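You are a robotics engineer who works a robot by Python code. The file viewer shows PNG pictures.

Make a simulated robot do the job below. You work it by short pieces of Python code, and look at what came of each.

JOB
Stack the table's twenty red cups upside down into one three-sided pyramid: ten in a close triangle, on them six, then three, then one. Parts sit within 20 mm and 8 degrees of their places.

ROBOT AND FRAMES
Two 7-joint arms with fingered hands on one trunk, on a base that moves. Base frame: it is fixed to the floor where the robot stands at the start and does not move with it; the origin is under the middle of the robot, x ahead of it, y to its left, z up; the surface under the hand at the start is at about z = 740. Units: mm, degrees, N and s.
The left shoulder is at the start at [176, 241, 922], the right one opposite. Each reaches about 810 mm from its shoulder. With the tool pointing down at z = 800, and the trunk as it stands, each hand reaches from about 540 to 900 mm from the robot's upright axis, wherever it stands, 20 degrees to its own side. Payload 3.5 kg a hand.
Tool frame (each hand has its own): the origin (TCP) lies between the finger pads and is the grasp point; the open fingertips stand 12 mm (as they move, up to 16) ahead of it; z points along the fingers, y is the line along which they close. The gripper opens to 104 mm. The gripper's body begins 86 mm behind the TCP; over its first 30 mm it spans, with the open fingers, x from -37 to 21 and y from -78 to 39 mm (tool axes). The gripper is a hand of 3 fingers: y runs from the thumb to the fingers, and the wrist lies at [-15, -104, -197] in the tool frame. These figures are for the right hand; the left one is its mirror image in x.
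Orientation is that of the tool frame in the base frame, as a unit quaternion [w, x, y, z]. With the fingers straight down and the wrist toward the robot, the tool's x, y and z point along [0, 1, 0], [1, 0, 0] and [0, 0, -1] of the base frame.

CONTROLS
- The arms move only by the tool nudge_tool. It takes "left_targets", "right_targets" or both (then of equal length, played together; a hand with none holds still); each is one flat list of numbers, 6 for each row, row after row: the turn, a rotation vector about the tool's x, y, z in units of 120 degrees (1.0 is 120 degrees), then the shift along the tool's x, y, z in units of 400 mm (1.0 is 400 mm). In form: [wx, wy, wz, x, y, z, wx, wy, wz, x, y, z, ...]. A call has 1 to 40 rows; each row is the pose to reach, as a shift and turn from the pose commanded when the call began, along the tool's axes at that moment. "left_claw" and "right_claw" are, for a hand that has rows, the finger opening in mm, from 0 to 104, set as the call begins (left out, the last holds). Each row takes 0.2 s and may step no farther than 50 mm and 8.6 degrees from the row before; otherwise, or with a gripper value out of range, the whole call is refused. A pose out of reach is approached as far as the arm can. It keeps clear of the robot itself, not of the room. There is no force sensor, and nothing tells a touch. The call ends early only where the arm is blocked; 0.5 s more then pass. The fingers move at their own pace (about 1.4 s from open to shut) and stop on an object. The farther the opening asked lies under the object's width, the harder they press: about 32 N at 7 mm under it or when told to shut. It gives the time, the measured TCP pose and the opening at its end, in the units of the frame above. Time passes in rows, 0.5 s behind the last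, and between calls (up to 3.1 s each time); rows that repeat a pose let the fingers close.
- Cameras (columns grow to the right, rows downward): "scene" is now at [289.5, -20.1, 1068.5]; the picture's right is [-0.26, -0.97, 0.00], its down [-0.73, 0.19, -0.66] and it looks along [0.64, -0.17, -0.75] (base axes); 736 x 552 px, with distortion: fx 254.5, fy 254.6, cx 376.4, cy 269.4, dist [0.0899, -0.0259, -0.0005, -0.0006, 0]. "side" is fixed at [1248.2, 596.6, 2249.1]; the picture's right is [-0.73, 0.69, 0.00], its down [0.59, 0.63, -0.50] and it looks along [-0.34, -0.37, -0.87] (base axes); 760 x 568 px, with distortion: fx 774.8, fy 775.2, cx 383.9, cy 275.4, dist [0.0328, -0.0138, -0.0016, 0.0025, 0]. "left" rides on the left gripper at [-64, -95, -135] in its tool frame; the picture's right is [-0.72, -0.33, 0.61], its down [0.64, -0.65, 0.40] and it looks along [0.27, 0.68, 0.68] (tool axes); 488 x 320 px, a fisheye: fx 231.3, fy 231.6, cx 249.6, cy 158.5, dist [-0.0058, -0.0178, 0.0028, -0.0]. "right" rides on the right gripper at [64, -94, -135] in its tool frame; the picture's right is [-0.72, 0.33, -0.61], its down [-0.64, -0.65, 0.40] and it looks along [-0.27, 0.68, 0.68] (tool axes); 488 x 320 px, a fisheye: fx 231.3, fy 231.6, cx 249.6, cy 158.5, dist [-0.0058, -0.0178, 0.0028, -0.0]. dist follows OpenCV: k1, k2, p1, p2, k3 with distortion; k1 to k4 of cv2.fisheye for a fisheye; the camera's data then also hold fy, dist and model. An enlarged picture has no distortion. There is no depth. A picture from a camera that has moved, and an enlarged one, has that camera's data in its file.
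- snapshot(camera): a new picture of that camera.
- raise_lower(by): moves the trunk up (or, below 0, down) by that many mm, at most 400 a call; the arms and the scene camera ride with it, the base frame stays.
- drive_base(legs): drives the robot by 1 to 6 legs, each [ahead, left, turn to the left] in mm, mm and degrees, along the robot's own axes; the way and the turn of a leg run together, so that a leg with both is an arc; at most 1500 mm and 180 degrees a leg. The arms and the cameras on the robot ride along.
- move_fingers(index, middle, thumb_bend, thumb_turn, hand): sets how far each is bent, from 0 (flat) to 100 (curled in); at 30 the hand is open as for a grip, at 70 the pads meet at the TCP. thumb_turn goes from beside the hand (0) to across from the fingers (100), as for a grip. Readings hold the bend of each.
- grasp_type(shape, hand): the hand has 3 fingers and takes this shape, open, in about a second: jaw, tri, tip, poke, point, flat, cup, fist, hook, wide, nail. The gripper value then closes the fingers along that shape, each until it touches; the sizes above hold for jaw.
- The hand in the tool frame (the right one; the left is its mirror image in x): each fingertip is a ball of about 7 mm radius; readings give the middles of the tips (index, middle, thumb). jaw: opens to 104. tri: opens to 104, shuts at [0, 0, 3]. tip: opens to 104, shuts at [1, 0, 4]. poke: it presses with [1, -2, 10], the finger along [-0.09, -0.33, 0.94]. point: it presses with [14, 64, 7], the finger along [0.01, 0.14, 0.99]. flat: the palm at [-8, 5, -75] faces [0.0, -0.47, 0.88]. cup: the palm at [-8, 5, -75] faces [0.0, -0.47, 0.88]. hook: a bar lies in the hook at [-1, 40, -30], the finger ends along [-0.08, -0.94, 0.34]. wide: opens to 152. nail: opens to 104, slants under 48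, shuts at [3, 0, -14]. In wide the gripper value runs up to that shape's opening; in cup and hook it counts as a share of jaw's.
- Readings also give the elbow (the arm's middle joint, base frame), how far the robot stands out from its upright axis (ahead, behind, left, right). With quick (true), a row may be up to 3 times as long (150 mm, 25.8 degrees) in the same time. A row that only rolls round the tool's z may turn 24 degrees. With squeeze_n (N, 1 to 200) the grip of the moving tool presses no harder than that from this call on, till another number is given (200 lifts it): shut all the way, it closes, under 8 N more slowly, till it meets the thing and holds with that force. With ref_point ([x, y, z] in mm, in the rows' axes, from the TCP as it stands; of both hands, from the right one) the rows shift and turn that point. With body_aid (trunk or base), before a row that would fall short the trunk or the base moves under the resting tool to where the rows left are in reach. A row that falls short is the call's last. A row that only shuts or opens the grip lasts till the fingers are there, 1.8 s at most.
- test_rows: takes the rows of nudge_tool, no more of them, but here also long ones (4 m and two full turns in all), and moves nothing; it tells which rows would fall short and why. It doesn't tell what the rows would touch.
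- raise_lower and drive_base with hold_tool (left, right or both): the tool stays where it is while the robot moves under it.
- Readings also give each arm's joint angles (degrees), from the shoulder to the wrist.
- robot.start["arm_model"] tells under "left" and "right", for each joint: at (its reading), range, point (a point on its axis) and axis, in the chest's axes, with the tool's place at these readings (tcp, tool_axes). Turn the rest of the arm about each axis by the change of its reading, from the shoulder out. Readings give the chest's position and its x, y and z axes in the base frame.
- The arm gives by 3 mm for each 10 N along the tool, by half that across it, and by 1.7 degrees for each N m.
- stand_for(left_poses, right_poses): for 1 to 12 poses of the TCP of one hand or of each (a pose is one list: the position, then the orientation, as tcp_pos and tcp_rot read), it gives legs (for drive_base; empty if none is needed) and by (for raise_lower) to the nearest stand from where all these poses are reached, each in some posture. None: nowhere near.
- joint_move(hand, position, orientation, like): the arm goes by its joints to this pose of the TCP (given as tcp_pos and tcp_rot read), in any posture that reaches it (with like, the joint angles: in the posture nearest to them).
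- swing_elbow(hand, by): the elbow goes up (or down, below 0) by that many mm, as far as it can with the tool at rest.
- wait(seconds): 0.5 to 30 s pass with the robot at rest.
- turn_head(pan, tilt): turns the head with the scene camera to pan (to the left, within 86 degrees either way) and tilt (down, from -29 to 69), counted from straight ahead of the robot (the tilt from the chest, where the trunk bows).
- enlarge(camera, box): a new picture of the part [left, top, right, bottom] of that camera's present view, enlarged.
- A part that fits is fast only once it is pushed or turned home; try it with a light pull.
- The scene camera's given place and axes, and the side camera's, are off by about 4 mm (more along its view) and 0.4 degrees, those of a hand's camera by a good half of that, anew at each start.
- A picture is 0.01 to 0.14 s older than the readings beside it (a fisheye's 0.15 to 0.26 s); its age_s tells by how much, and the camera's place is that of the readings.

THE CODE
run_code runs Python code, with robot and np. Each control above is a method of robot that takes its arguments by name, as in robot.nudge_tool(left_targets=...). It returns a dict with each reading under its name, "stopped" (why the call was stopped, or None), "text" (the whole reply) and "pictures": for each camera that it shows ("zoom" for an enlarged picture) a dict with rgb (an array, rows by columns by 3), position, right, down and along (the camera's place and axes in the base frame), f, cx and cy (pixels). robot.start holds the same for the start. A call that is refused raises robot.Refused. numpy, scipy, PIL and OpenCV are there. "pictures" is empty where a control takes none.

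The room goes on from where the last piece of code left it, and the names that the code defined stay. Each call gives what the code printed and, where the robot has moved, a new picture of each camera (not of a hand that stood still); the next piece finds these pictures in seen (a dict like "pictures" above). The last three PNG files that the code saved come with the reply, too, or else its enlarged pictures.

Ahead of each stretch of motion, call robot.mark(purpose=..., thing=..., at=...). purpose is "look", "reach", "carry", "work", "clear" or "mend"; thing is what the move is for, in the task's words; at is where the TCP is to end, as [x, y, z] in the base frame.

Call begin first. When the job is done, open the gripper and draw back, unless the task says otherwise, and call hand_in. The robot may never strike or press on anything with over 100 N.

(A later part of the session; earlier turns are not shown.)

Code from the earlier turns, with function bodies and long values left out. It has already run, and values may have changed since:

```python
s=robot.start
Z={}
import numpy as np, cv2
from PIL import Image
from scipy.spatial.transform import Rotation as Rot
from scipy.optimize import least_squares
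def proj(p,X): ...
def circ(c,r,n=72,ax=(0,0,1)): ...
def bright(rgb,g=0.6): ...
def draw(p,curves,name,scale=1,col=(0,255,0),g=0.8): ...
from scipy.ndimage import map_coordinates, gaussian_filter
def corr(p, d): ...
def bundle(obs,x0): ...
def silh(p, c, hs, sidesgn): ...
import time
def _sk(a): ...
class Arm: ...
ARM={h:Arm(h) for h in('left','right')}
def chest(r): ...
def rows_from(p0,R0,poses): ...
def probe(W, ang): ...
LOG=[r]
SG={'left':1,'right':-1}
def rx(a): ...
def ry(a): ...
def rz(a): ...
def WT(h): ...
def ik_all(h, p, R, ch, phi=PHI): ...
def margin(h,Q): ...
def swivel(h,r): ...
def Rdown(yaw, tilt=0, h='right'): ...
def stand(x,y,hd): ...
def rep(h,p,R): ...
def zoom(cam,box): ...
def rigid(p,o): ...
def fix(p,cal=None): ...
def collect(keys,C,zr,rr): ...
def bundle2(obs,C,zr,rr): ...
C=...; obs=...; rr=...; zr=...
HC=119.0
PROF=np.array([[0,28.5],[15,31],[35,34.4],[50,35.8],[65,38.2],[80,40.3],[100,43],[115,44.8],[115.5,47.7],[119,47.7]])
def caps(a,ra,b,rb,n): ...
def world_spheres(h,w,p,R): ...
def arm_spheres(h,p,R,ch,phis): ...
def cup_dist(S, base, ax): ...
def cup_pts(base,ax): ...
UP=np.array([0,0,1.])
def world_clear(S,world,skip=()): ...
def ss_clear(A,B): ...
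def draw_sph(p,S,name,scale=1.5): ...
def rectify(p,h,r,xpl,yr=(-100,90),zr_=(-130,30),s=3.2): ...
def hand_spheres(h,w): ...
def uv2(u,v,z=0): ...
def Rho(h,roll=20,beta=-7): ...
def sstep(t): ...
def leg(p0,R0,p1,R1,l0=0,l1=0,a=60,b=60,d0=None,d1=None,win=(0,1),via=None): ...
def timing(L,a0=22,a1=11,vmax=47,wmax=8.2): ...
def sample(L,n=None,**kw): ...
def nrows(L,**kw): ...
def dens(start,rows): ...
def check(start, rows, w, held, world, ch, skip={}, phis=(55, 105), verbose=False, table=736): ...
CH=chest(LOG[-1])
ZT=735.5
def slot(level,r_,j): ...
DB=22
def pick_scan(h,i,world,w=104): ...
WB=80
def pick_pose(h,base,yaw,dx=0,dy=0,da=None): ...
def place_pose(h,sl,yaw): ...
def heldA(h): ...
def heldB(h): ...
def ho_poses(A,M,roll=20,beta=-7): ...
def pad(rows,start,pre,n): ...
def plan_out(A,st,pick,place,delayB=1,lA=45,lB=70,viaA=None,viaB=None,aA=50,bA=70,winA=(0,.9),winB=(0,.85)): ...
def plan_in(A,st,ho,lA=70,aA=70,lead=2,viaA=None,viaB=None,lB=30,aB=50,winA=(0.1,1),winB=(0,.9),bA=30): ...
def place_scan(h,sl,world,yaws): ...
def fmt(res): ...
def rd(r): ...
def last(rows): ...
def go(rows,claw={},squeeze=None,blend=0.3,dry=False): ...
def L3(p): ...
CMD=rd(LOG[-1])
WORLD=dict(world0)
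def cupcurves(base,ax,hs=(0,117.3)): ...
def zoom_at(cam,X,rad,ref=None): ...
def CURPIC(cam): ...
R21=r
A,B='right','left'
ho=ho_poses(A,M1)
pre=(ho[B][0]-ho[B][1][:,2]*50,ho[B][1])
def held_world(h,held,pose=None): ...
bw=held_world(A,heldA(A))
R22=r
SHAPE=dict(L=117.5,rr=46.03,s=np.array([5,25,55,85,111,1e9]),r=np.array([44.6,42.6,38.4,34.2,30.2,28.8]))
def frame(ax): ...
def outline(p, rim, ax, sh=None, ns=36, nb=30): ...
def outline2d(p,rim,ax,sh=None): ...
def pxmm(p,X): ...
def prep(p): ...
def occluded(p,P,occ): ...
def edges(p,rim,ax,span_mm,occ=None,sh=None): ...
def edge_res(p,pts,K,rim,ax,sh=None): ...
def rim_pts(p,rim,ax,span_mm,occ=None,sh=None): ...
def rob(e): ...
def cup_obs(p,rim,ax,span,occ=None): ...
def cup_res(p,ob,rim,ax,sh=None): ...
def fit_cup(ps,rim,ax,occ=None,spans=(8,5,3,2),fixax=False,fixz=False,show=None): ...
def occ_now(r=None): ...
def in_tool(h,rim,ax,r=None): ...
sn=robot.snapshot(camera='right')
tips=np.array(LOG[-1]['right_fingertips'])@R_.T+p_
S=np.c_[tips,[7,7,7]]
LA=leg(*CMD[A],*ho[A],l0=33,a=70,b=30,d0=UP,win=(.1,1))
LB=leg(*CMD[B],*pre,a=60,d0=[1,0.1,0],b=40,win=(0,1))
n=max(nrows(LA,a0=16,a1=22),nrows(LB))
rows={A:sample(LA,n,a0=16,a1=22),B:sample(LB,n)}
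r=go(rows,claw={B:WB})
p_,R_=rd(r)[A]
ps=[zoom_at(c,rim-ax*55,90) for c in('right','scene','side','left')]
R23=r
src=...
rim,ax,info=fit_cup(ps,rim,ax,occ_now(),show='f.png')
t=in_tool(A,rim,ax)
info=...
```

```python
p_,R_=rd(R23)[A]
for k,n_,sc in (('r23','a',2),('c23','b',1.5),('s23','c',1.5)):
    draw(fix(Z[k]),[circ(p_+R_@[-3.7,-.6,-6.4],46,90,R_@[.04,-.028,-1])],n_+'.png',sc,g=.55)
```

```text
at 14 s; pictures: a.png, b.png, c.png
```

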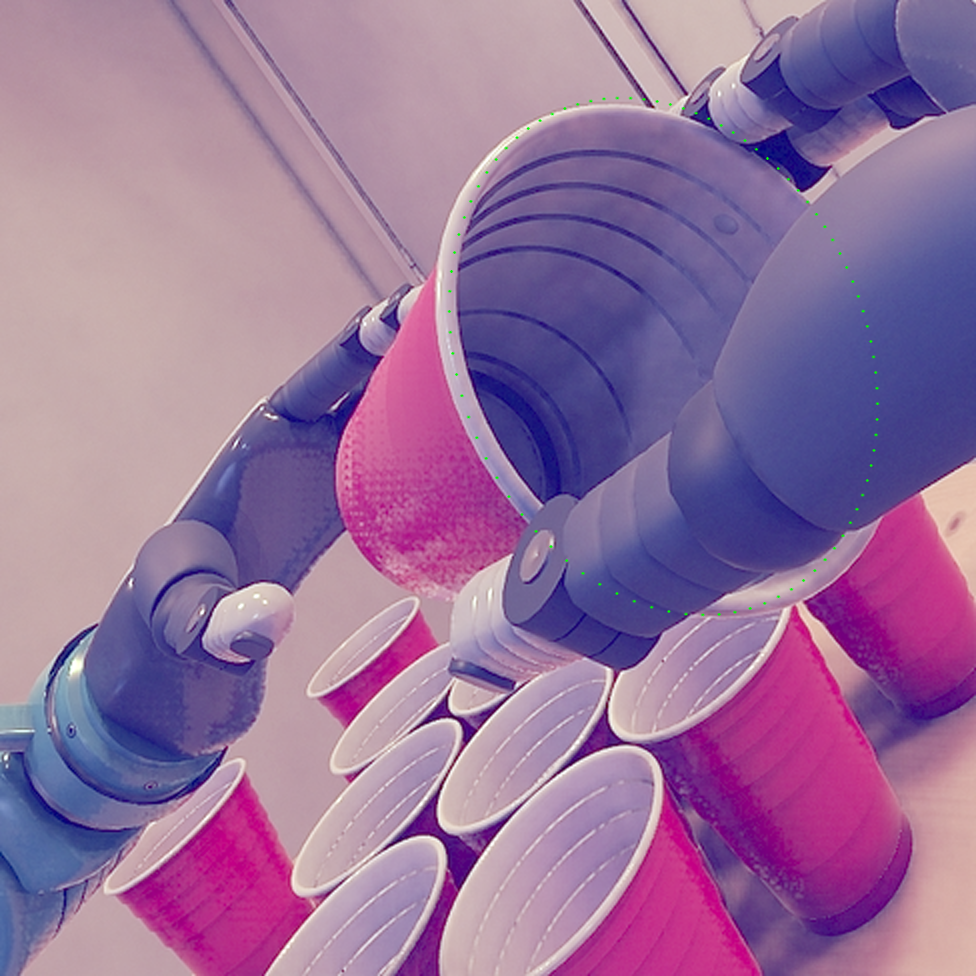

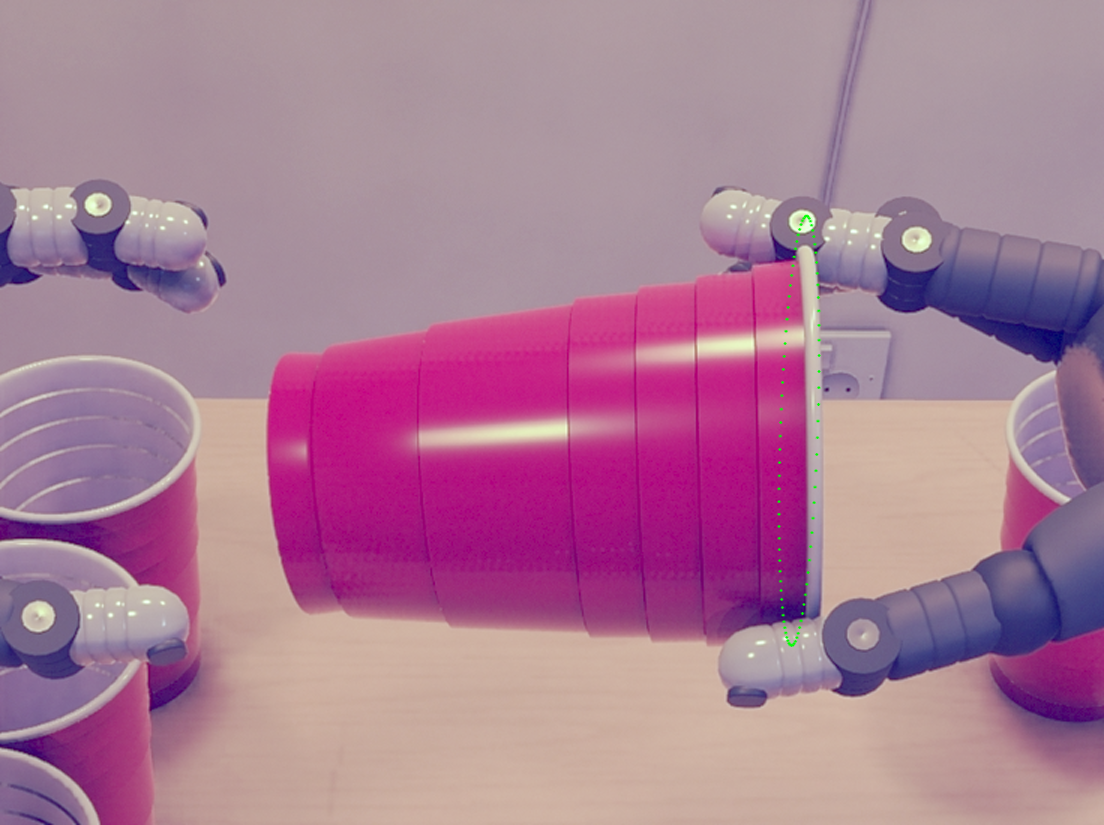

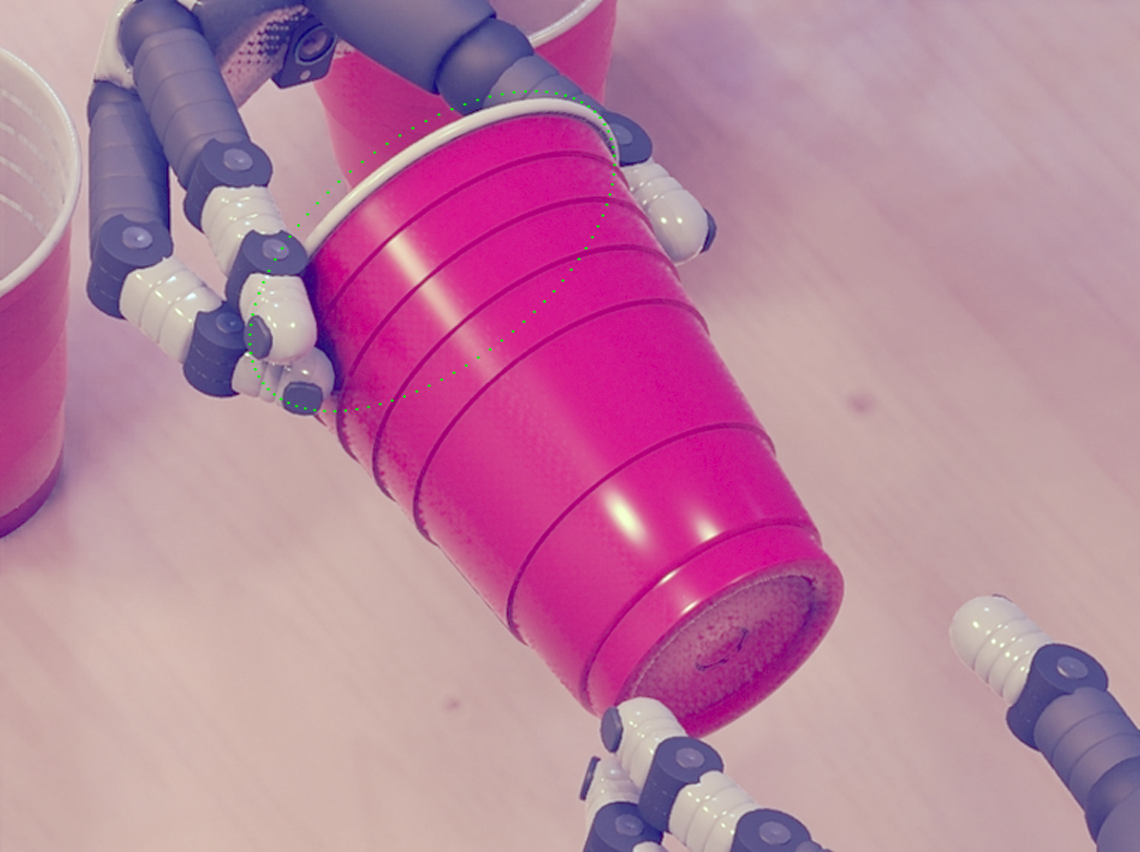

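```python
open('/workdir/fit2.py','w').write('''
def deform(P,rim,ax,ov,sh=None):
    if ov is None: return P
    e,d=ov; sh=sh or SHAPE; d1=d-ax*(d@ax); d1=d1/np.linalg.norm(d1); d2=np.cross(ax,d1); X=P-rim
    w=np.clip(1+(X@ax)/sh['L'],0,1)**sh.get('pw',1.0)
    return P+(e/46*w)[:,None]*(np.outer(X@d2,d2)-np.outer(X@d1,d1))
def curves2d(p,rim,ax,ov,sh=None):
    sh=sh or SHAPE; UV=[];N=[];PP=[];K=[]; mid=proj(p,rim-ax*(sh['L']-25))[0]
    for j,(P,T,n3) in enumerate(outline(p,rim,ax,sh)):
        Pd=deform(P,rim,ax,ov,sh); uv=proj(p,Pd); t=proj(p,deform(P+T*.5/np.linalg.norm(T,axis=1)[:,None],rim,ax,ov,sh))-uv; t/=np.linalg.norm(t,axis=1)[:,None]+1e-12; n=np.c_[t[:,1],-t[:,0]]
        ref=(proj(p,Pd+n3*.5)-uv) if n3 is not None else uv-mid
        n*=np.sign((n*ref).sum(1))[:,None]; UV.append(uv);N.append(n);PP.append(Pd);K.append(np.full(len(P),j if n3 is not None else 2))
    u,v=sh.get('uv') or frame(ax); a=np.linspace(0,2*np.pi,90,endpoint=False)
    P=deform(rim+sh['rr']*(np.outer(np.cos(a),u)+np.outer(np.sin(a),v)),rim,ax,ov,sh); uv=proj(p,P); t=np.roll(uv,-1,0)-np.roll(uv,1,0); t/=np.linalg.norm(t,axis=1)[:,None]
    UV.append(uv);N.append(np.c_[t[:,1],-t[:,0]]);PP.append(P)
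    camside=(p['position']-rim); e1=camside-ax*(camside@ax); near=((P-rim)@e1)/np.linalg.norm(e1)>46**2/np.linalg.norm(e1)
    K.append(np.where(near,3,4))
    return np.vstack(UV),np.vstack(N),np.vstack(PP),np.concatenate(K)
def hidden_by_cups(p,P,cups):
    hid=np.zeros(len(P),bool)
    if not cups: return hid
    d=p['position']-P; Lr=np.linalg.norm(d,axis=1); d=d/Lr[:,None]
    for b,ax in cups:
        c=b+ax*60; t0=((c-P)*d).sum(1); m=(np.linalg.norm(P+d*t0[:,None]-c,axis=1)<80)&(t0>-80)&~hid
        if not m.any(): continue
        ts=t0[m,None]+np.linspace(-78,78,40)[None]; X=P[m,None]+d[m,None]*ts[...,None]-b; hh=X@ax; rho=np.linalg.norm(X-hh[...,None]*ax,axis=2)
        hid[np.where(m)[0]]=((ts>3)&(hh>-1)&(hh<HC+1)&(rho<np.interp(hh,PROF[:,0],PROF[:,1])+1)).any(1)
    return hid
def cup_obs(p,rim,ax,ov,span,occ=None,others=None,sh=None):
    sh=sh or SHAPE; uv,n,P,K=curves2d(p,rim,ax,ov,sh); sc=pxmm(p,rim-ax*50); H,W=p['_red'].shape
    o=np.arange(-span*sc,span*sc+.01,max(.33,span*sc/40)); Q=uv[:,None]+n[:,None]*o[None,:,None]
    f=lambda im,Q: map_coordinates(im,[Q[...,1],Q[...,0]],order=1,mode='nearest')
    S=np.zeros(Q.shape[:2]); m=K<3; w=max(1.5,.45*sc)*n[m,None]; q=Q[m]
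    S[m]=np.where((f(p['_red'],q-2*w)>1.0)&(f(p['_rb'],q-2*w)>0.35),f(p['_red'],q-w)-f(p['_red'],q+w),0)/.14
    scr=np.linalg.norm(proj(p,P[~m]+np.array(p['down'])*.7+np.array(p['right'])*.7)-uv[~m],axis=1)
    w=np.maximum(scr*2.2,1.5)[:,None,None]*n[~m,None]; q=Q[~m]; g=p['_g']; mm=(f(g,q)+f(g,q+w*.3)+f(g,q-w*.3))/3
    a=np.clip(mm-f(g,q+w),-.3,.25);b=np.clip(mm-f(g,q-w),-.3,.25); S[~m]=(np.minimum(a,b)+.25*(a+b))/.06*(f(p['_red'],q)<.9)
    i=S.argmax(1); ok=(S.max(1)>1)&(i>0)&(i<len(o)-1)&(uv[:,0]>4)&(uv[:,0]<W-5)&(uv[:,1]>4)&(uv[:,1]<H-5)&~occluded(p,P,occ)&~hidden_by_cups(p,P,others)
    d=P-p['position']; t=((rim-p['position'])@ax)/(d@ax+1e-9); X=p['position']+d*t[:,None]
    ok&=~(m&(t>0)&(t<1)&(np.linalg.norm(X-rim,axis=1)<50))
    if (p['position']-rim)@ax<25:
        d=-d/np.linalg.norm(d,axis=1)[:,None]; hid=np.zeros(len(P),bool)
        for t in(5,10,20,35,50,70,90,115):
            X=P+d*t-rim; s=-(X@ax); rho=np.linalg.norm(X+np.outer(s,ax),axis=1); hid|=(s<sh['L'])&(s>-2)&(rho<np.interp(s,np.minimum(sh['s'],sh['L']),sh['r'])+1)
        ok&=~(hid&(K==4))
    if span>9: ok&=m
    return Q[np.arange(len(i)),i][ok],np.minimum(K[ok],3)
def cup_res(p,ob,rim,ax,ov,sh=None):
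    pts,K=ob
    if not len(pts): return np.zeros(0)
    uv,n,P,K2=curves2d(p,rim,ax,ov,sh); K3=np.minimum(K2,3)
    if (p['position']-rim)@ax<25 and np.linalg.norm(np.cross(p['position']-rim,ax))>10*abs((p['position']-rim)@ax): K3=K2
    D=((pts[:,None]-uv[None])**2).sum(2)+1e6*(K[:,None]!=K3[None]); i=D.argmin(1)
    return ((pts-uv[i])*n[i]).sum(1)/pxmm(p,rim-ax*50)
def show_fit(ps,obs,rim,ax,ov,name,sz=390):
    ims=[]
    for p,o in zip(ps,obs):
        im=draw(p,[curves2d(p,rim,ax,ov)[2]],None,1,g=.55)
        for q in o[0]: cv2.circle(im,(int(q[0]*16),int(q[1]*16)),14,(255,255,0),-1,cv2.LINE_AA,4)
        H_,W_=im.shape[:2]; m_=min(H_,W_); im=im[(H_-m_)//2:(H_+m_)//2,(W_-m_)//2:(W_+m_)//2]; ims.append(cv2.resize(im,(sz,sz),interpolation=cv2.INTER_AREA))
    im=np.hstack(ims)
    if name: Image.fromarray(im).save(name)
    return im
def fit_cup(ps,rim,ax,occ=None,spans=(14,9,5,3,2),ov=None,fixax=False,fixz=False,show=None,others=None,full=False):
    ps=[fix(prep(p)) for p in ps]; rim=np.array(rim,float); ax=np.array(ax,float)
    for sp in spans:
        obs=[cup_obs(p,rim,ax,ov,sp,occ,others) for p in ps]; u,v=frame(ax); scale=max(.5,sp/4)
        def un(x):
            a=ax+(0 if fixax else (x[3]*u+x[4]*v)/100); return rim+x[:3]*[1,1,0 if fixz else 1],a/np.linalg.norm(a),(None if ov is None else (ov[0]+x[5],ov[1]))
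        f=lambda x: np.concatenate([rob(cup_res(p,o,*un(x))/scale) for p,o in zip(ps,obs)]+[x/30])
        r=least_squares(f,np.zeros(6),jac=lambda x:np.stack([(f(x+e)-f(x-e))/.1 for e in np.eye(6)*.05],1),max_nfev=8); rim,ax,ov=un(r.x)
    res=[cup_res(p,o,rim,ax,ov) for p,o in zip(ps,obs)]
    info=(f"oval {ov[0]:.1f} " if ov else '')+' '.join(f"{p['cam']}:{(o[1]==3).sum()}+{(o[1]<3).sum()}/{np.median(np.abs(e)) if len(e) else 0:.2f}" for p,o,e in zip(ps,obs,res))
    im=show_fit(ps,obs,rim,ax,ov,show) if (show or full) else None
    if full: return dict(rim=rim,ax=ax,ov=ov,info=info,obs=obs,im=im)
    return rim,ax,info
''')
exec(open('/workdir/fit2.py').read())
F={}
for tag,rr_,ks in (('21',R21,'rcs'),('22',R22,'rcs'),('23',R23,'rcsl')):
    p_,R_=rd(rr_)['right']
    F[tag]=f=fit_cup([Z[k+tag] for k in ks],p_+R_@[-3,-.6,-8],R_@[.02,-.02,-1],occ_now(rr_),ov=(0 if tag=='21' else 3,R_[:,1]),show='f'+tag+'.png',full=True)
    t=in_tool('right',f['rim'],f['ax'],rr_); print(tag,t[0],t[1]*57.3,f['info'])
```

```text
21 [ -2.21   0.65 -10.26] [ -0.08   0.9  -57.29] oval -0.0 right:42+71/0.54 scene:44+47/0.51 side:41+46/0.54
22 [-3.76 -0.67 -6.36] [  2.29  -1.66 -57.23] oval 0.4 right:48+57/0.56 scene:52+70/0.60 side:37+64/0.83
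23 [ -6.49  -5.41 -10.72] [  7.21  -1.   -56.84] oval 4.9 right:37+34/0.71 scene:15+85/0.82 side:10+73/0.77 left:12+35/1.06
at 14 s; pictures: f21.png, f22.png, f23.png
```

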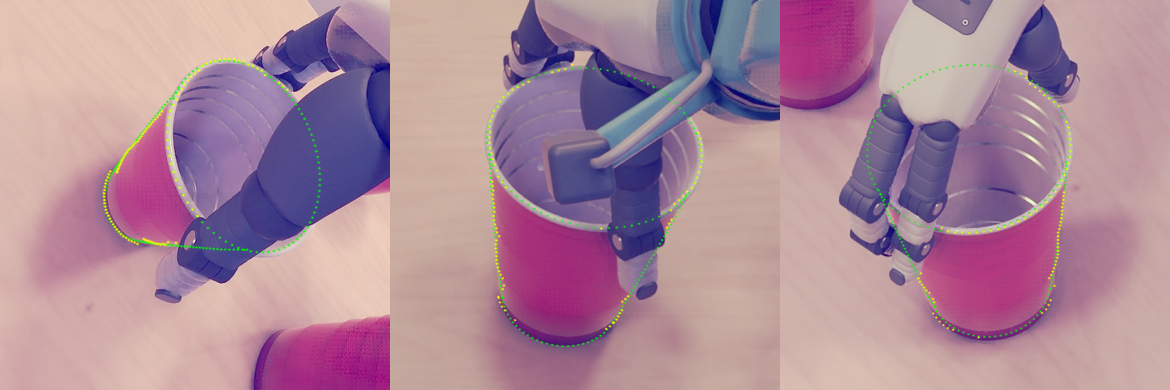

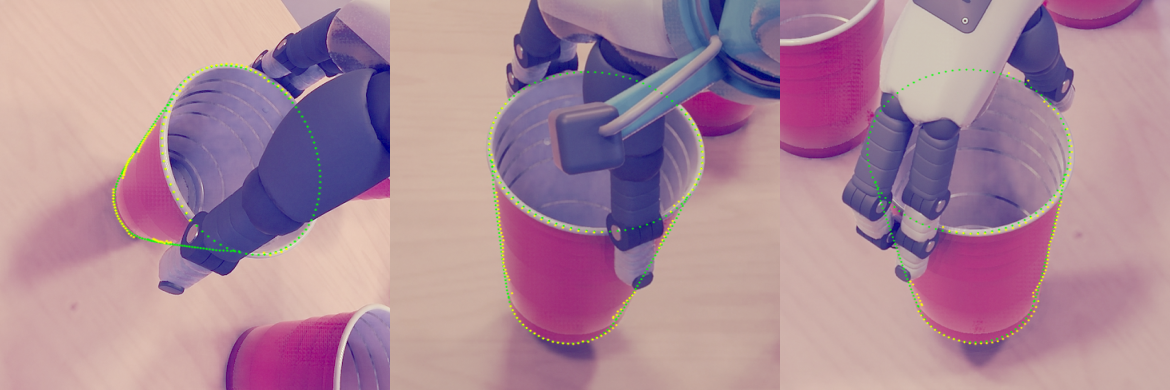

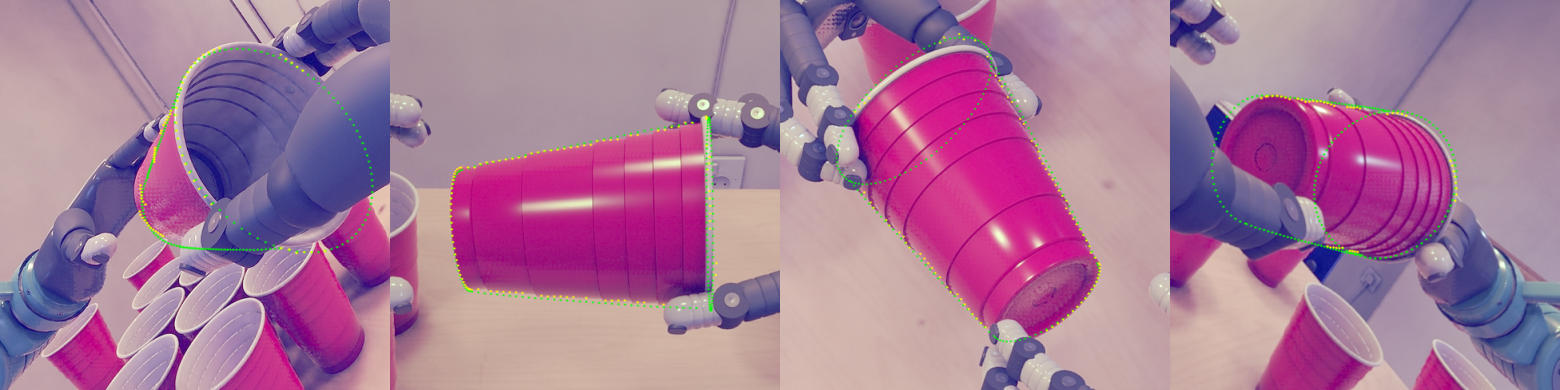

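```python
p_,R_=rd(R23)['right']; PS=[Z[k+'23'] for k in 'rcsl']
for ang in (-40,-20,0,20,40,60):
    d=R_@[np.sin(np.radians(ang)),np.cos(np.radians(ang)),0]
    f=fit_cup(PS,p_+R_@[-4,-2,-7],R_@[.07,-.02,-1],occ_now(R23),ov=(4,d),full=True,spans=(9,5,3,2))
    t=in_tool('right',f['rim'],f['ax'],R23); print(ang,t[0],t[1]*57.3,f['info']); F[ang]=f
Image.fromarray(np.vstack([F[a]['im'] for a in(0,20,40)])).save('f.png')
for k in 'rcsl':
    P=Z[k+'23']; print(k,P['position'],P['f'],P['cx'],P['cy'],P['rgb'].shape)
print(p_+R_@[64,-94,-135], rd(R23)['left'][0]+rd(R23)['left'][1]@[-64,-95,-135])
```

```text
-40 [-5.35 -3.35 -6.9 ] [  3.79  -2.74 -57.11] oval 2.4 right:29+62/0.67 scene:25+21/0.83 side:9+72/0.66 left:20+12/0.99
-20 [ -3.24  -3.57 -10.28] [  8.71  -0.31 -56.63] oval 1.8 right:42+30/0.50 scene:26+69/0.76 side:1+74/0.84 left:12+21/0.91
0 [ -5.41  -4.69 -10.53] [  7.87  -0.57 -56.75] oval 3.9 right:39+31/0.70 scene:21+79/0.92 side:8+71/0.79 left:8+37/0.74
20 [ -8.29  -2.87 -10.14] [  6.92  -0.27 -56.88] oval 5.0 right:24+22/0.77 scene:26+97/0.46 side:18+50/0.66 left:22+48/0.58
40 [ -8.07  -1.27 -10.03] [  6.81   0.92 -56.89] oval 5.0 right:20+18/0.90 scene:28+94/0.44 side:24+44/0.61 left:25+45/0.44
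60 [ -2.53  -3.08 -10.38] [  9.46   0.46 -56.51] oval -1.2 right:43+24/0.50 scene:27+67/0.75 side:1+69/0.82 left:16+29/0.70
r [ 543.8 -291.1 1051.7] 481.2 337.6 70.3 (488, 488, 3)
c [ 341.1  -74.8 1276.7] 1224.3 355.4 604.7 (550, 736, 3)
s [1248.2  596.6 2249.1] 4798.7 596.0 830.6 (568, 760, 3)
l [ 594.4  111.6 1049.7] 530.7 74.9 32.2 (488, 488, 3)
[ 545.43 -291.13 1051.42] [ 594.88  112.74 1050.92]
at 14 s; pictures: f.png
```

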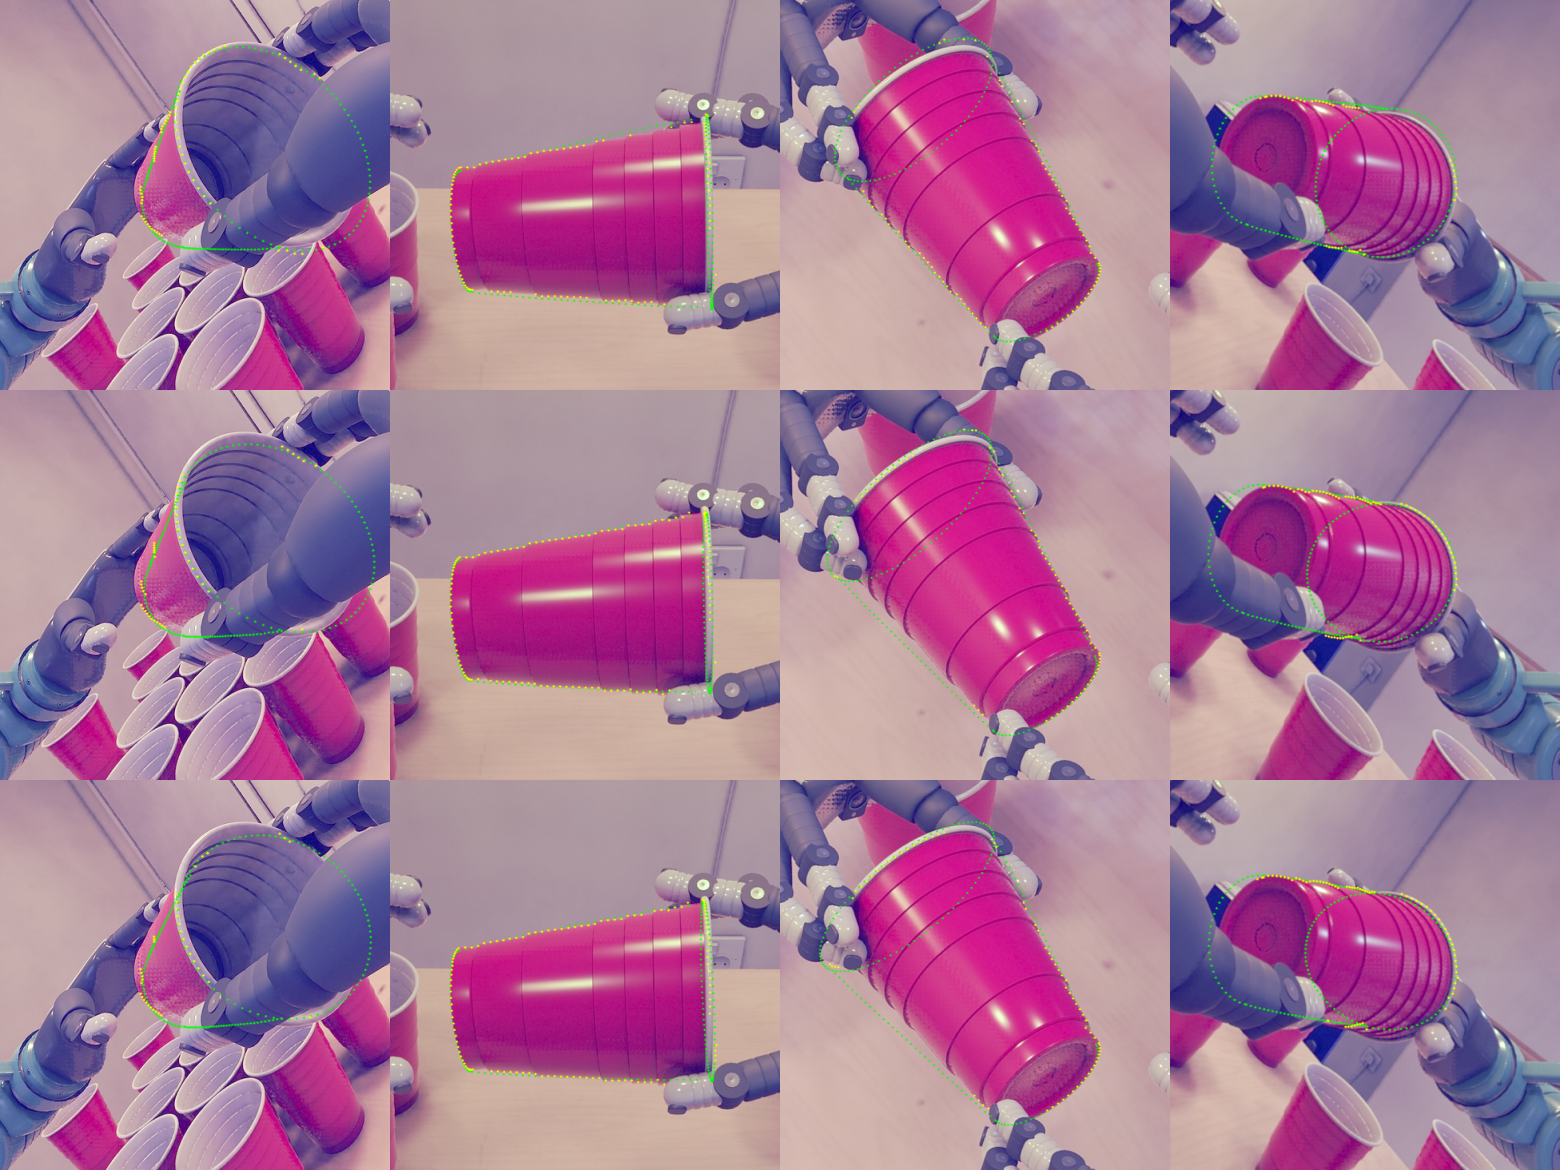

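```python
_deform0=deform
def deform(P,rim,ax,ov,sh=None):
    if ov is None: return P
    e,d=ov; sh=sh or SHAPE; d1=d-ax*(d@ax); d1=d1/np.linalg.norm(d1); d2=np.cross(ax,d1); X=P-rim
    if np.ndim(e)==0: return _deform0(P,rim,ax,ov,sh)
    w=np.clip(1+(X@ax)/sh['L'],0,1); a=X@d1;b=X@d2
    E=[(e[i]*w+e[i+3]*(1-w))/100 for i in range(3)]
    return P+np.outer(E[0]*a+E[2]*b,d1)+np.outer(E[1]*b+E[2]*a,d2)
def fit_gen(ps,rim,ax,e,d,occ,spans=(7,5,3,3,2),camfree=True):
    ps0=[fix(prep(p)) for p in ps]; e=np.array(e,float); dc=np.zeros((len(ps),2))
    for sp in spans:
        pp=[corr(p,[c[0],c[1],0,0,0,0]) for p,c in zip(ps0,dc)]
        obs=[cup_obs(p,rim,ax,(e,d),sp,occ) for p in pp]; u,v=frame(ax); scale=max(.5,sp/4)
        def un(x):
            a=ax+(x[3]*u+x[4]*v)/100; return rim+x[:3],a/np.linalg.norm(a),(e+x[5:11],d)
        def f(x):
            c2=dc+x[11:].reshape(-1,2)
            return np.concatenate([rob(cup_res(corr(p,[c[0],c[1],0,0,0,0]),o,*un(x))/scale) for p,o,c in zip(ps0,obs,c2)]+[x[:11]/30,c2.ravel()/.7])
        n=11+2*len(ps); r=least_squares(f,np.zeros(n),jac=lambda x:np.stack([(f(x+q)-f(x-q))/.1 for q in np.eye(n)*.05],1),max_nfev=8); rim,ax,(e,_)=un(r.x); dc=dc+r.x[11:].reshape(-1,2)
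    pp=[corr(p,[c[0],c[1],0,0,0,0]) for p,c in zip(ps0,dc)]
    print([f"{len(o[0])}/{np.median(abs(cup_res(p,o,rim,ax,(e,d)))):.2f}" for p,o in zip(pp,obs)],dc.ravel())
    return rim,ax,e,show_fit(pp,obs,rim,ax,(e,d),None)
ims=[]
for e0,r0 in (([-10,0,0,-5,0,0],[-4,-2,-8]),([-8,-5,0,-5,-5,0],[-3,-2,-7])):
    rim,ax,e,im=fit_gen(PS,p_+R_@r0,R_@[.1,-.02,-1]/1.005,e0,R_[:,1],occ_now(R23)); t=in_tool('right',rim,ax,R23); print(t[0],t[1]*57.3,e); ims.append(im)
Image.fromarray(np.vstack(ims)).save('f.png')
```

```text
['97/0.28', '114/0.36', '118/0.54', '82/0.33'] [ 1.68  2.9  -0.91 -0.    1.07 -3.2  -1.02 -1.29]
[ -3.57  -6.73 -10.25] [  7.03  -1.2  -56.85] [-11.02  -3.47   0.69  -5.81   4.2   -0.53]
['97/0.26', '111/0.35', '119/0.56', '82/0.35'] [ 1.57  2.87 -0.96  0.04  1.1  -3.26 -0.98 -1.32]
[ -3.52  -6.74 -10.24] [  7.07  -1.17 -56.85] [-11.04  -3.4    0.61  -6.02   4.74  -0.37]
at 14 s; pictures: f.png
```

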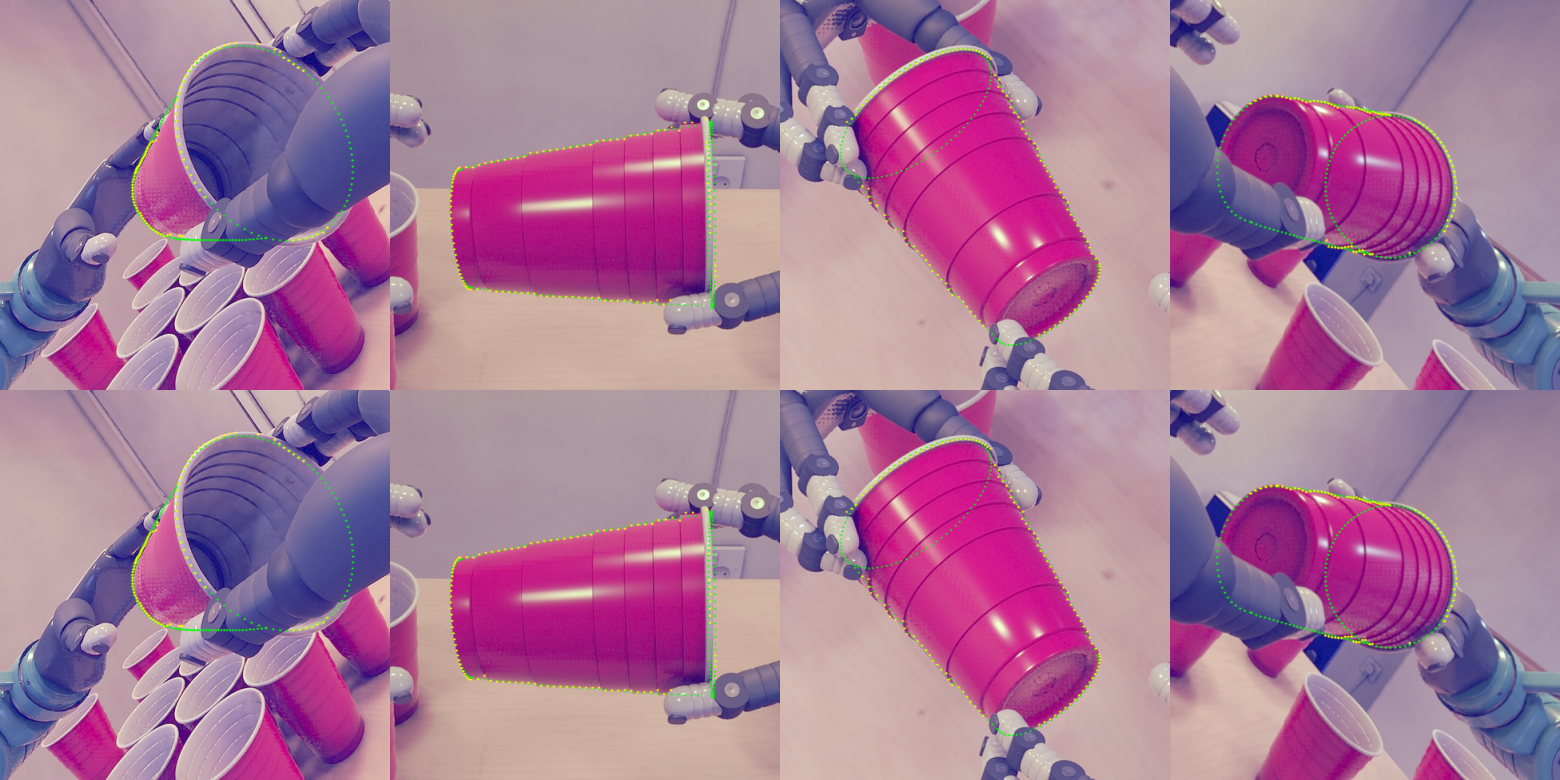

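```python
for h in ARM:
    for rr_,P in [(s,s['pictures'][h])]+[(x,x['pictures'][h]) for x in LOG if h in x.get('pictures',{})]:
        p_,R_=rd(rr_)[h]; print(h,R_.T@(P['position']-p_),(R_.T@P['along']*100),(R_.T@P['right']*100))
print([ (x['chest position'],x['pictures']['scene']['position']) for x in LOG[2:] if 'scene' in x.get('pictures',{})])
new={'r30':zoom('right',[130,225,330,320]),'l30':zoom('left',[190,225,380,320]),'c30':zoom('scene',[160,215,350,350]),'c31':zoom('scene',[470,255,680,400]),'c32':zoom('scene',[0,240,160,400])}
for k,p in new.items(): p['grp']=p['cam']+'3'; p['old']=False
Z.update(new)
ims=[draw(fix(Z[k]),[circ([*c,zr],rr,60) for i,c in enumerate(C) if i!=10],None,1.6,g=.55) for k in('r30','l30')]
Image.fromarray(np.hstack(ims)).save('f.png')
```

```text
left [ -65.3  -92.  -133.6] [26.84 68.39 67.83] [-71.98 -32.56  61.31]
right [  62.8  -94.9 -134.2] [-26.91  68.41  67.79] [-71.87  32.61 -61.42]
[]
at 14 s; pictures: f.png
```

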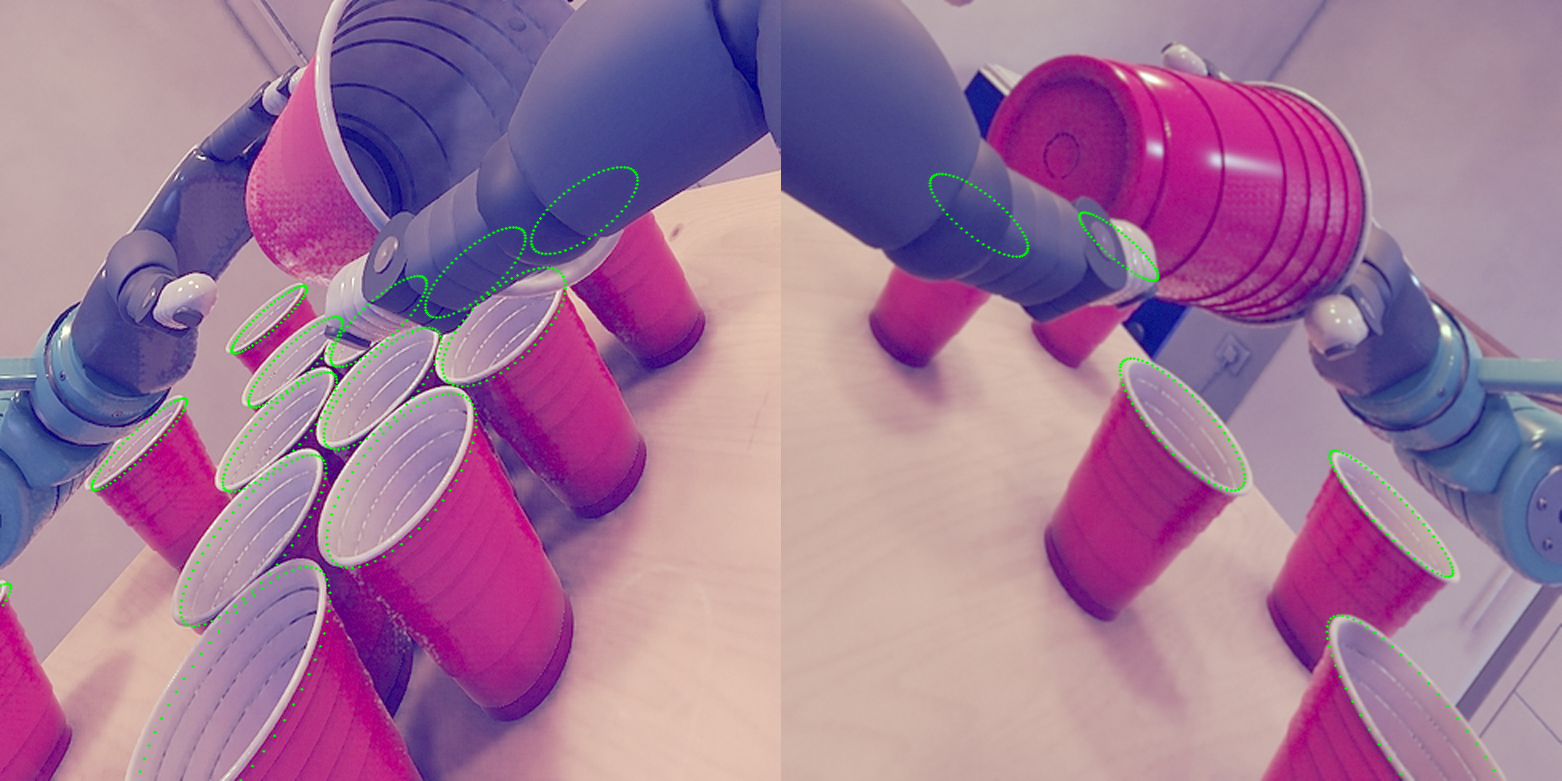

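```python
def collect2(keys,gone,occ,span=5):
    obs=[]
    for k in keys:
        q=fix(prep(Z[k])); H,W=q['rgb'].shape[:2]
        for i,c in enumerate(C):
            if i in gone: continue
            c3=np.r_[c,zr]
            if (c3-q['position'])@q['along']<50: continue
            u,v=proj(q,c3)[0]
            if not(5<u<W-5 and 5<v<H-5): continue
            pts,K=cup_obs(q,c3,UP,None,span,occ,[(np.r_[C[j],ZT],UP) for j in range(20) if j!=i and j not in gone]); pts=pts[K==3]
            if len(pts)>40: obs.append((k,i,pts[::2]))
    return obs
occ=np.vstack([occ_now(),caps(rim,48,rim-ax*100,32,6)])
OBS=list(obs) if isinstance(obs[0][0],str) else None
import inspect
newk=['r30','l30','c30','c31','c32']
t0=time.time()
for sp in (5,2.5):
    o3=collect2(newk,{10},occ,sp); rb,(zr,rr,C,CAL)=bundle2(OBS+o3,C,zr,rr)
OBS+=o3
print(time.time()-t0,[(o[0],o[1]) for o in o3],zr,rr,CAL);print(C.T)
cov=np.linalg.inv(rb.jac.T@rb.jac); print(np.sqrt(np.diag(cov))[:8])
ims=[draw(fix(Z[k]),[circ([*c,zr],rr,60) for i,c in enumerate(C) if i!=10],None,1.6,g=.55) for k in('r30','l30')]
Image.fromarray(np.hstack(ims)).save('f.png')
```

```text
74.8079674243927 [('r30', 0), ('r30', 1), ('r30', 2), ('r30', 4), ('r30', 5), ('r30', 9), ('r30', 19), ('l30', 13), ('l30', 14), ('l30', 15), ('c30', 0), ('c30', 1), ('c30', 2), ('c30', 3), ('c30', 4), ('c31', 14)] 855.1257687549553 45.9316604388707 {'D': {'side': array([-2.32, -1.61,  2.98,  0.06, -0.28, -0.3 ]), 'scene': array([ 3.47, -7.65,  1.41, -0.35, -0.22, -0.27]), 'right': array([-0.98,  0.99, -3.06,  0.03,  0.11,  0.1 ]), 'left': array([-0.31, -0.27, -2.34, -0.04, -0.21,  0.09])}, 'odo': array([ 0.42,  0.77, -0.08]), 'G': {'left0': array([-0.23,  0.08, -0.55, -0.1 ,  0.04, -0.  ]), 'left1': array([0.48, 0.25, 0.16, 0.02, 0.04, 0.03]),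 'left3': array([-0.28, -0.35,  0.3 ,  0.07, -0.11, -0.01]), 'right0': array([-0.11, -0.29,  0.12, -0.01, -0.01,  0.06]), 'right1': array([ 0.11, -0.02,  0.02, -0.01, -0.03,  0.05]), 'right3': array([-0.09,  0.4 , -0.26,  0.02,  0.05, -0.09]), 'scene0': array([ 0.13, -0.2 ,  0.03, -0.02,  0.05,  0.01]), 'scene1': array([-0.27,  0.16,  0.2 ,  0.02, -0.01, -0.03]), 'scene3': array([ 0.24, -0.19, -0.21, -0.02, -0.05, -0.  ])}}
[[ 616.66  710.47  675.96  806.07  770.72  744.2   909.48  869.97  839.22  811.43  696.47  859.09  830.11  672.98  518.88  560.97  361.45  577.36  743.34
   885.35]
 [  82.3    54.03  157.55   40.27  130.95  226.35   22.35  111.73  204.78  296.49 -227.85 -362.05 -571.44 -391.67 -360.21 -580.62 -545.29  478.33  486.05
   451.41]]
[0.8  0.12 1.47 0.87 1.51 0.85 1.52 1.  ]
at 14 s; pictures: f.png
```

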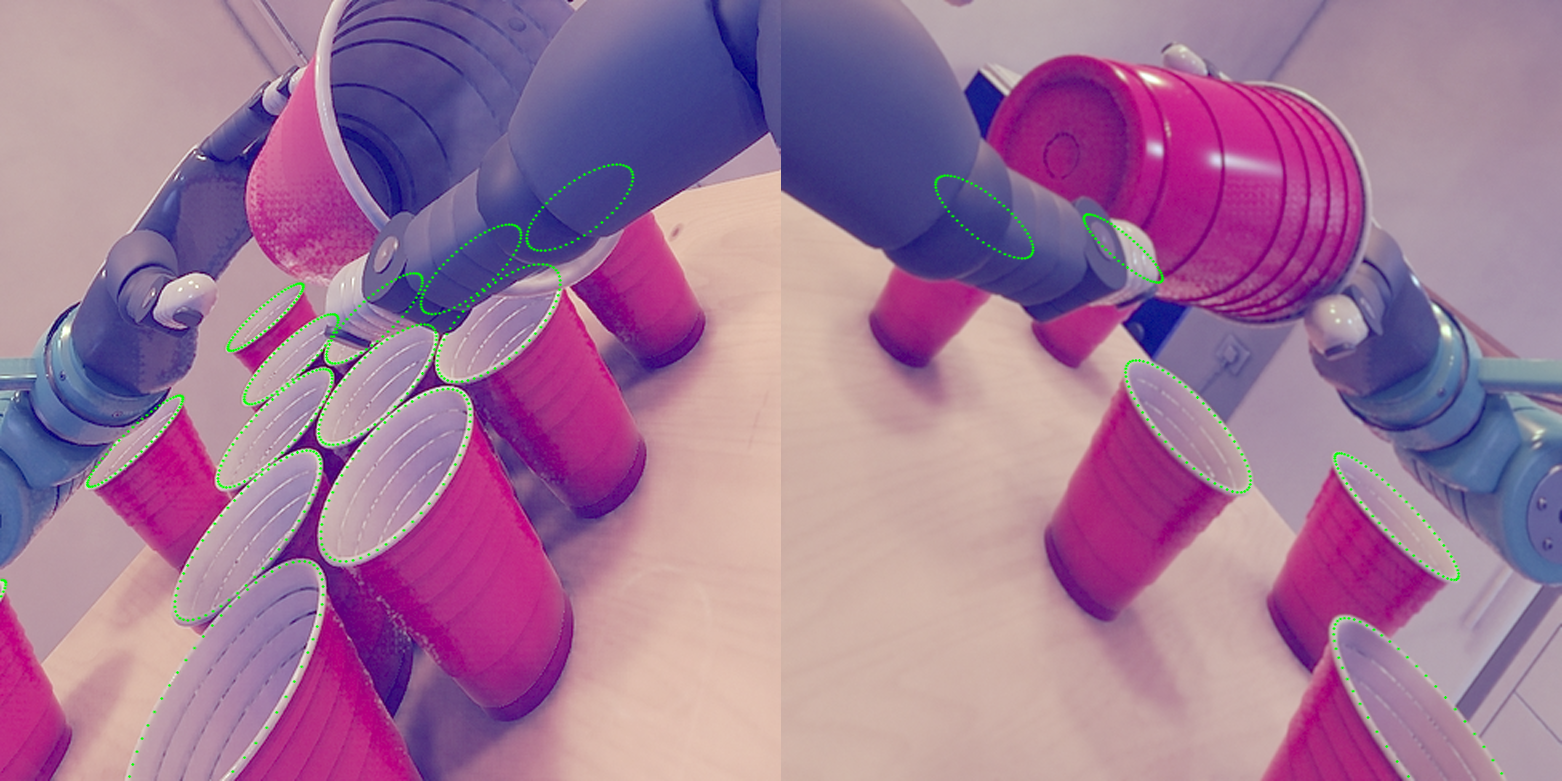

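```python
import copy
def fit_shape(sets,sh0):
    sh=copy.deepcopy(sh0); st=[[np.array(r,float),np.array(a,float)] for _,r,a,_,_ in sets]
    P=[[fix(prep(p)) for p in ps] for ps,*_ in sets]
    for sp in(4,2.5,2):
        obs=[[cup_obs(p,*st[j],None,sp,sets[j][3],None,sh) for p in P[j]] for j in range(len(sets))]
        ns=len(sh['r'])
        def un(x):
            s2=dict(sh,L=sh['L']+x[0],r=sh['r']+x[1:1+ns]); o=[]
            for j in range(len(sets)):
                y=x[1+ns+5*j:6+ns+5*j]; u,v=frame(st[j][1]); a=st[j][1]+(0 if sets[j][4] else (y[3]*u+y[4]*v)/100); o.append([st[j][0]+y[:3]*[1,1,0 if sets[j][4] else 1],a/np.linalg.norm(a)])
            return s2,o
        def f(x):
            s2,o=un(x); out=[x/10]
            for j in range(len(sets)):
                for p,ob in zip(P[j],obs[j]):
                    if sets[j][4]: m=ob[1]!=2; ob=(ob[0][m],ob[1][m])
                    out.append(rob(cup_res(p,ob,*o[j],None,s2)/.5))
            return np.concatenate(out)
        n=1+ns+5*len(sets); r=least_squares(f,np.zeros(n),jac=lambda x:np.stack([(f(x+q)-f(x-q))/.1 for q in np.eye(n)*.05],1),max_nfev=5); sh,st=un(r.x)
    return sh,st,np.median(abs(r.fun))
sh0=dict(L=117.5,rr=45.95,s=np.array([5,25,52,84,87,108,110,1e9]),r=np.array([44.6,42.6,38.8,34.5,33.5,30.6,29.5,28.8]))
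sets=[([Z[k+'22'] for k in 'rcs'],F['22']['rim']+[-1,-1,2],F['22']['ax'],occ_now(R22),False),
      ([Z['c2'],Z['r30'],Z['l30']][0:1],np.r_[C[13],zr],UP,None,True),([Z['c31'],Z['l30']],np.r_[C[14],zr],UP,None,True),([Z['c5']],np.r_[C[15],zr],UP,None,True),([Z['c13']],np.r_[C[16],zr],UP,None,True)]
sh,st,e=fit_shape(sets,sh0); print(sh,e,st[0],in_tool('right',*st[0],R22))
SHAPE.update(sh)
p_,R_=rd(R23)['right']
rim,ax,e,im=fit_gen(PS,p_+R_@[-3.5,-5,-9],R_@[.12,-.02,-1]/1.007,[-10,0,0,-6,0,0],R_[:,1],occ_now(R23)); t=in_tool('right',rim,ax,R23); print(t[0],t[1]*57.3,e)
Image.fromarray(im).save('f.png')
```

```text
{'L': np.float64(117.1455859378087), 'rr': 45.95, 's': array([5.00e+00, 2.50e+01, 5.20e+01, 8.40e+01, 8.70e+01, 1.08e+02, 1.10e+02, 1.00e+09]), 'r': array([43.57, 41.52, 38.  , 34.18, 33.85, 29.42, 26.9 , 29.44])} 0.5248315676842272 [array([ 694.69, -229.25,  889.06]), array([-0.04,  0.04,  1.  ])] (array([-3.64, -2.17, -9.26]), array([ 0.04, -0.03, -1.  ]))
['98/0.25', '124/0.59', '113/0.49', '79/0.34'] [ 0.94  2.17  0.28  1.04 -0.03 -1.77 -0.8  -0.18]
[ -3.09  -6.33 -11.11] [  7.85  -0.97 -56.75] [-8.26 -3.48  1.15 -6.53  9.08 -0.24]
at 14 s; pictures: f.png
```

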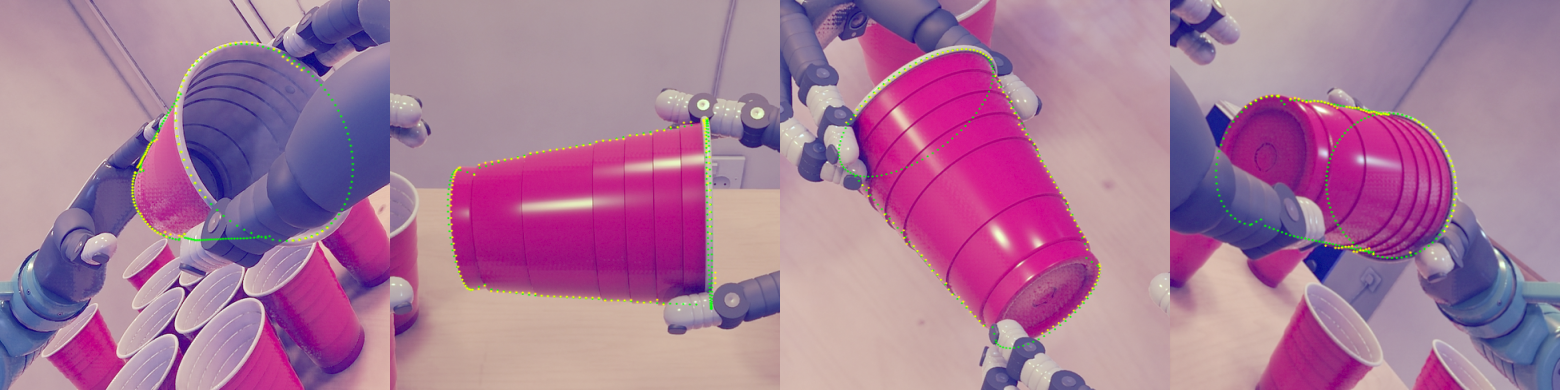

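```python
SHAPE.update(L=117.2,r=np.array([43.9,41.8,38.2,34.3,33.7,30.4,29.4,28.9]))
rim,ax,e,im=fit_gen(PS,rim,ax,[-10,0,0,-6,0,0],R_[:,1],occ_now(R23),spans=(4,3,2)); t=in_tool('right',rim,ax,R23); print(t[0],t[1]*57.3,e)
ZT=zr-117.2; HC=118.9
for i in WORLD: WORLD[i]=(np.r_[C[i],ZT],UP)
def align(R,axis):
    z=R[:,2]; v=np.cross(z,axis); a=np.arctan2(np.linalg.norm(v),z@axis)
    return Rot.from_rotvec(v/(np.linalg.norm(v)+1e-12)*a).as_matrix()@R
def grabB(h,rim,ax):
    R=align(CMD[h][1],ax); base=rim-ax*SHAPE['L']; return base-R@[1.6*SG[h],0,-DB],R
tB=grabB(B,rim,ax); print(tB[0]-ho[B][0])
rows={B:sample(leg(*CMD[B],*tB,l1=30,a=0,b=8,win=(0,1)))}; print(len(rows[B]))
robot.mark(purpose='reach',thing='red cup (take it by its base)',at=L3(tB[0]))
r=go(rows)
r=go({B:[CMD[B]]*4},claw={B:0},squeeze=4,blend=0); print(r['left_fingertips'],r['right_fingertips'])
ps=[zoom_at(c,rim-ax*55,90) for c in('right','scene','side','left')]
Z['r24'],Z['c24'],Z['s24'],Z['l24']=ps; R24=r
rim,ax,e,im=fit_gen(ps,rim,ax,e,R_[:,1],occ_now(),spans=(5,3,2)); print(in_tool(A,rim,ax),in_tool(B,rim,ax),e); Image.fromarray(im).save('f.png')
```

```text
['101/0.29', '123/0.53', '118/0.53', '80/0.41'] [ 1.1   2.1   0.01  0.76  0.17 -1.9  -0.93 -0.49]
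[ -3.42  -6.26 -10.77] [  6.94  -1.06 -56.87] [-8.7  -2.89  1.02 -5.48  3.9  -0.53]
[ -0.4   -2.49 -14.93]
5
t 15.3 None l dp[-0.  -1.8 -1.2] dw[-0.1 -0.   0.1] w80.1 phi86 | r dp[-0.4 -1.2 -0.5] dw[-0.1  0.2  0. ] w88.3 phi84
t 17.0 None l dp[ 0.5 -0.9 -0.6] dw[-0.1 -0.   0.1] w59.4 phi86 | r dp[-0.5 -1.3 -0.5] dw[-0.1  0.2  0. ] w88.1 phi84
[[-5.9, 36.5, 3.7], [10.8, 35.9, 4.0], [-0.4, -38.3, 2.7]] [[6.2, 50.3, 5.7], [-11.0, 42.4, 4.3], [0.0, -52.6, 4.8]]
['79/0.20', '93/0.39', '99/0.55', '67/0.28'] [ 1.09  1.16 -0.77 -0.32  0.41 -1.99 -0.51  0.67]
(array([-1.96, -2.84, -7.66]), array([ 0.14,  0.03, -0.99])) (array([-1.38,  2.72, 91.04]), array([-0.02,  0.05,  1.  ])) [-9.97 -4.65  1.94 -2.08 -5.02 -0.78]
at 17 s; pictures: scene, left, side, f.png
```

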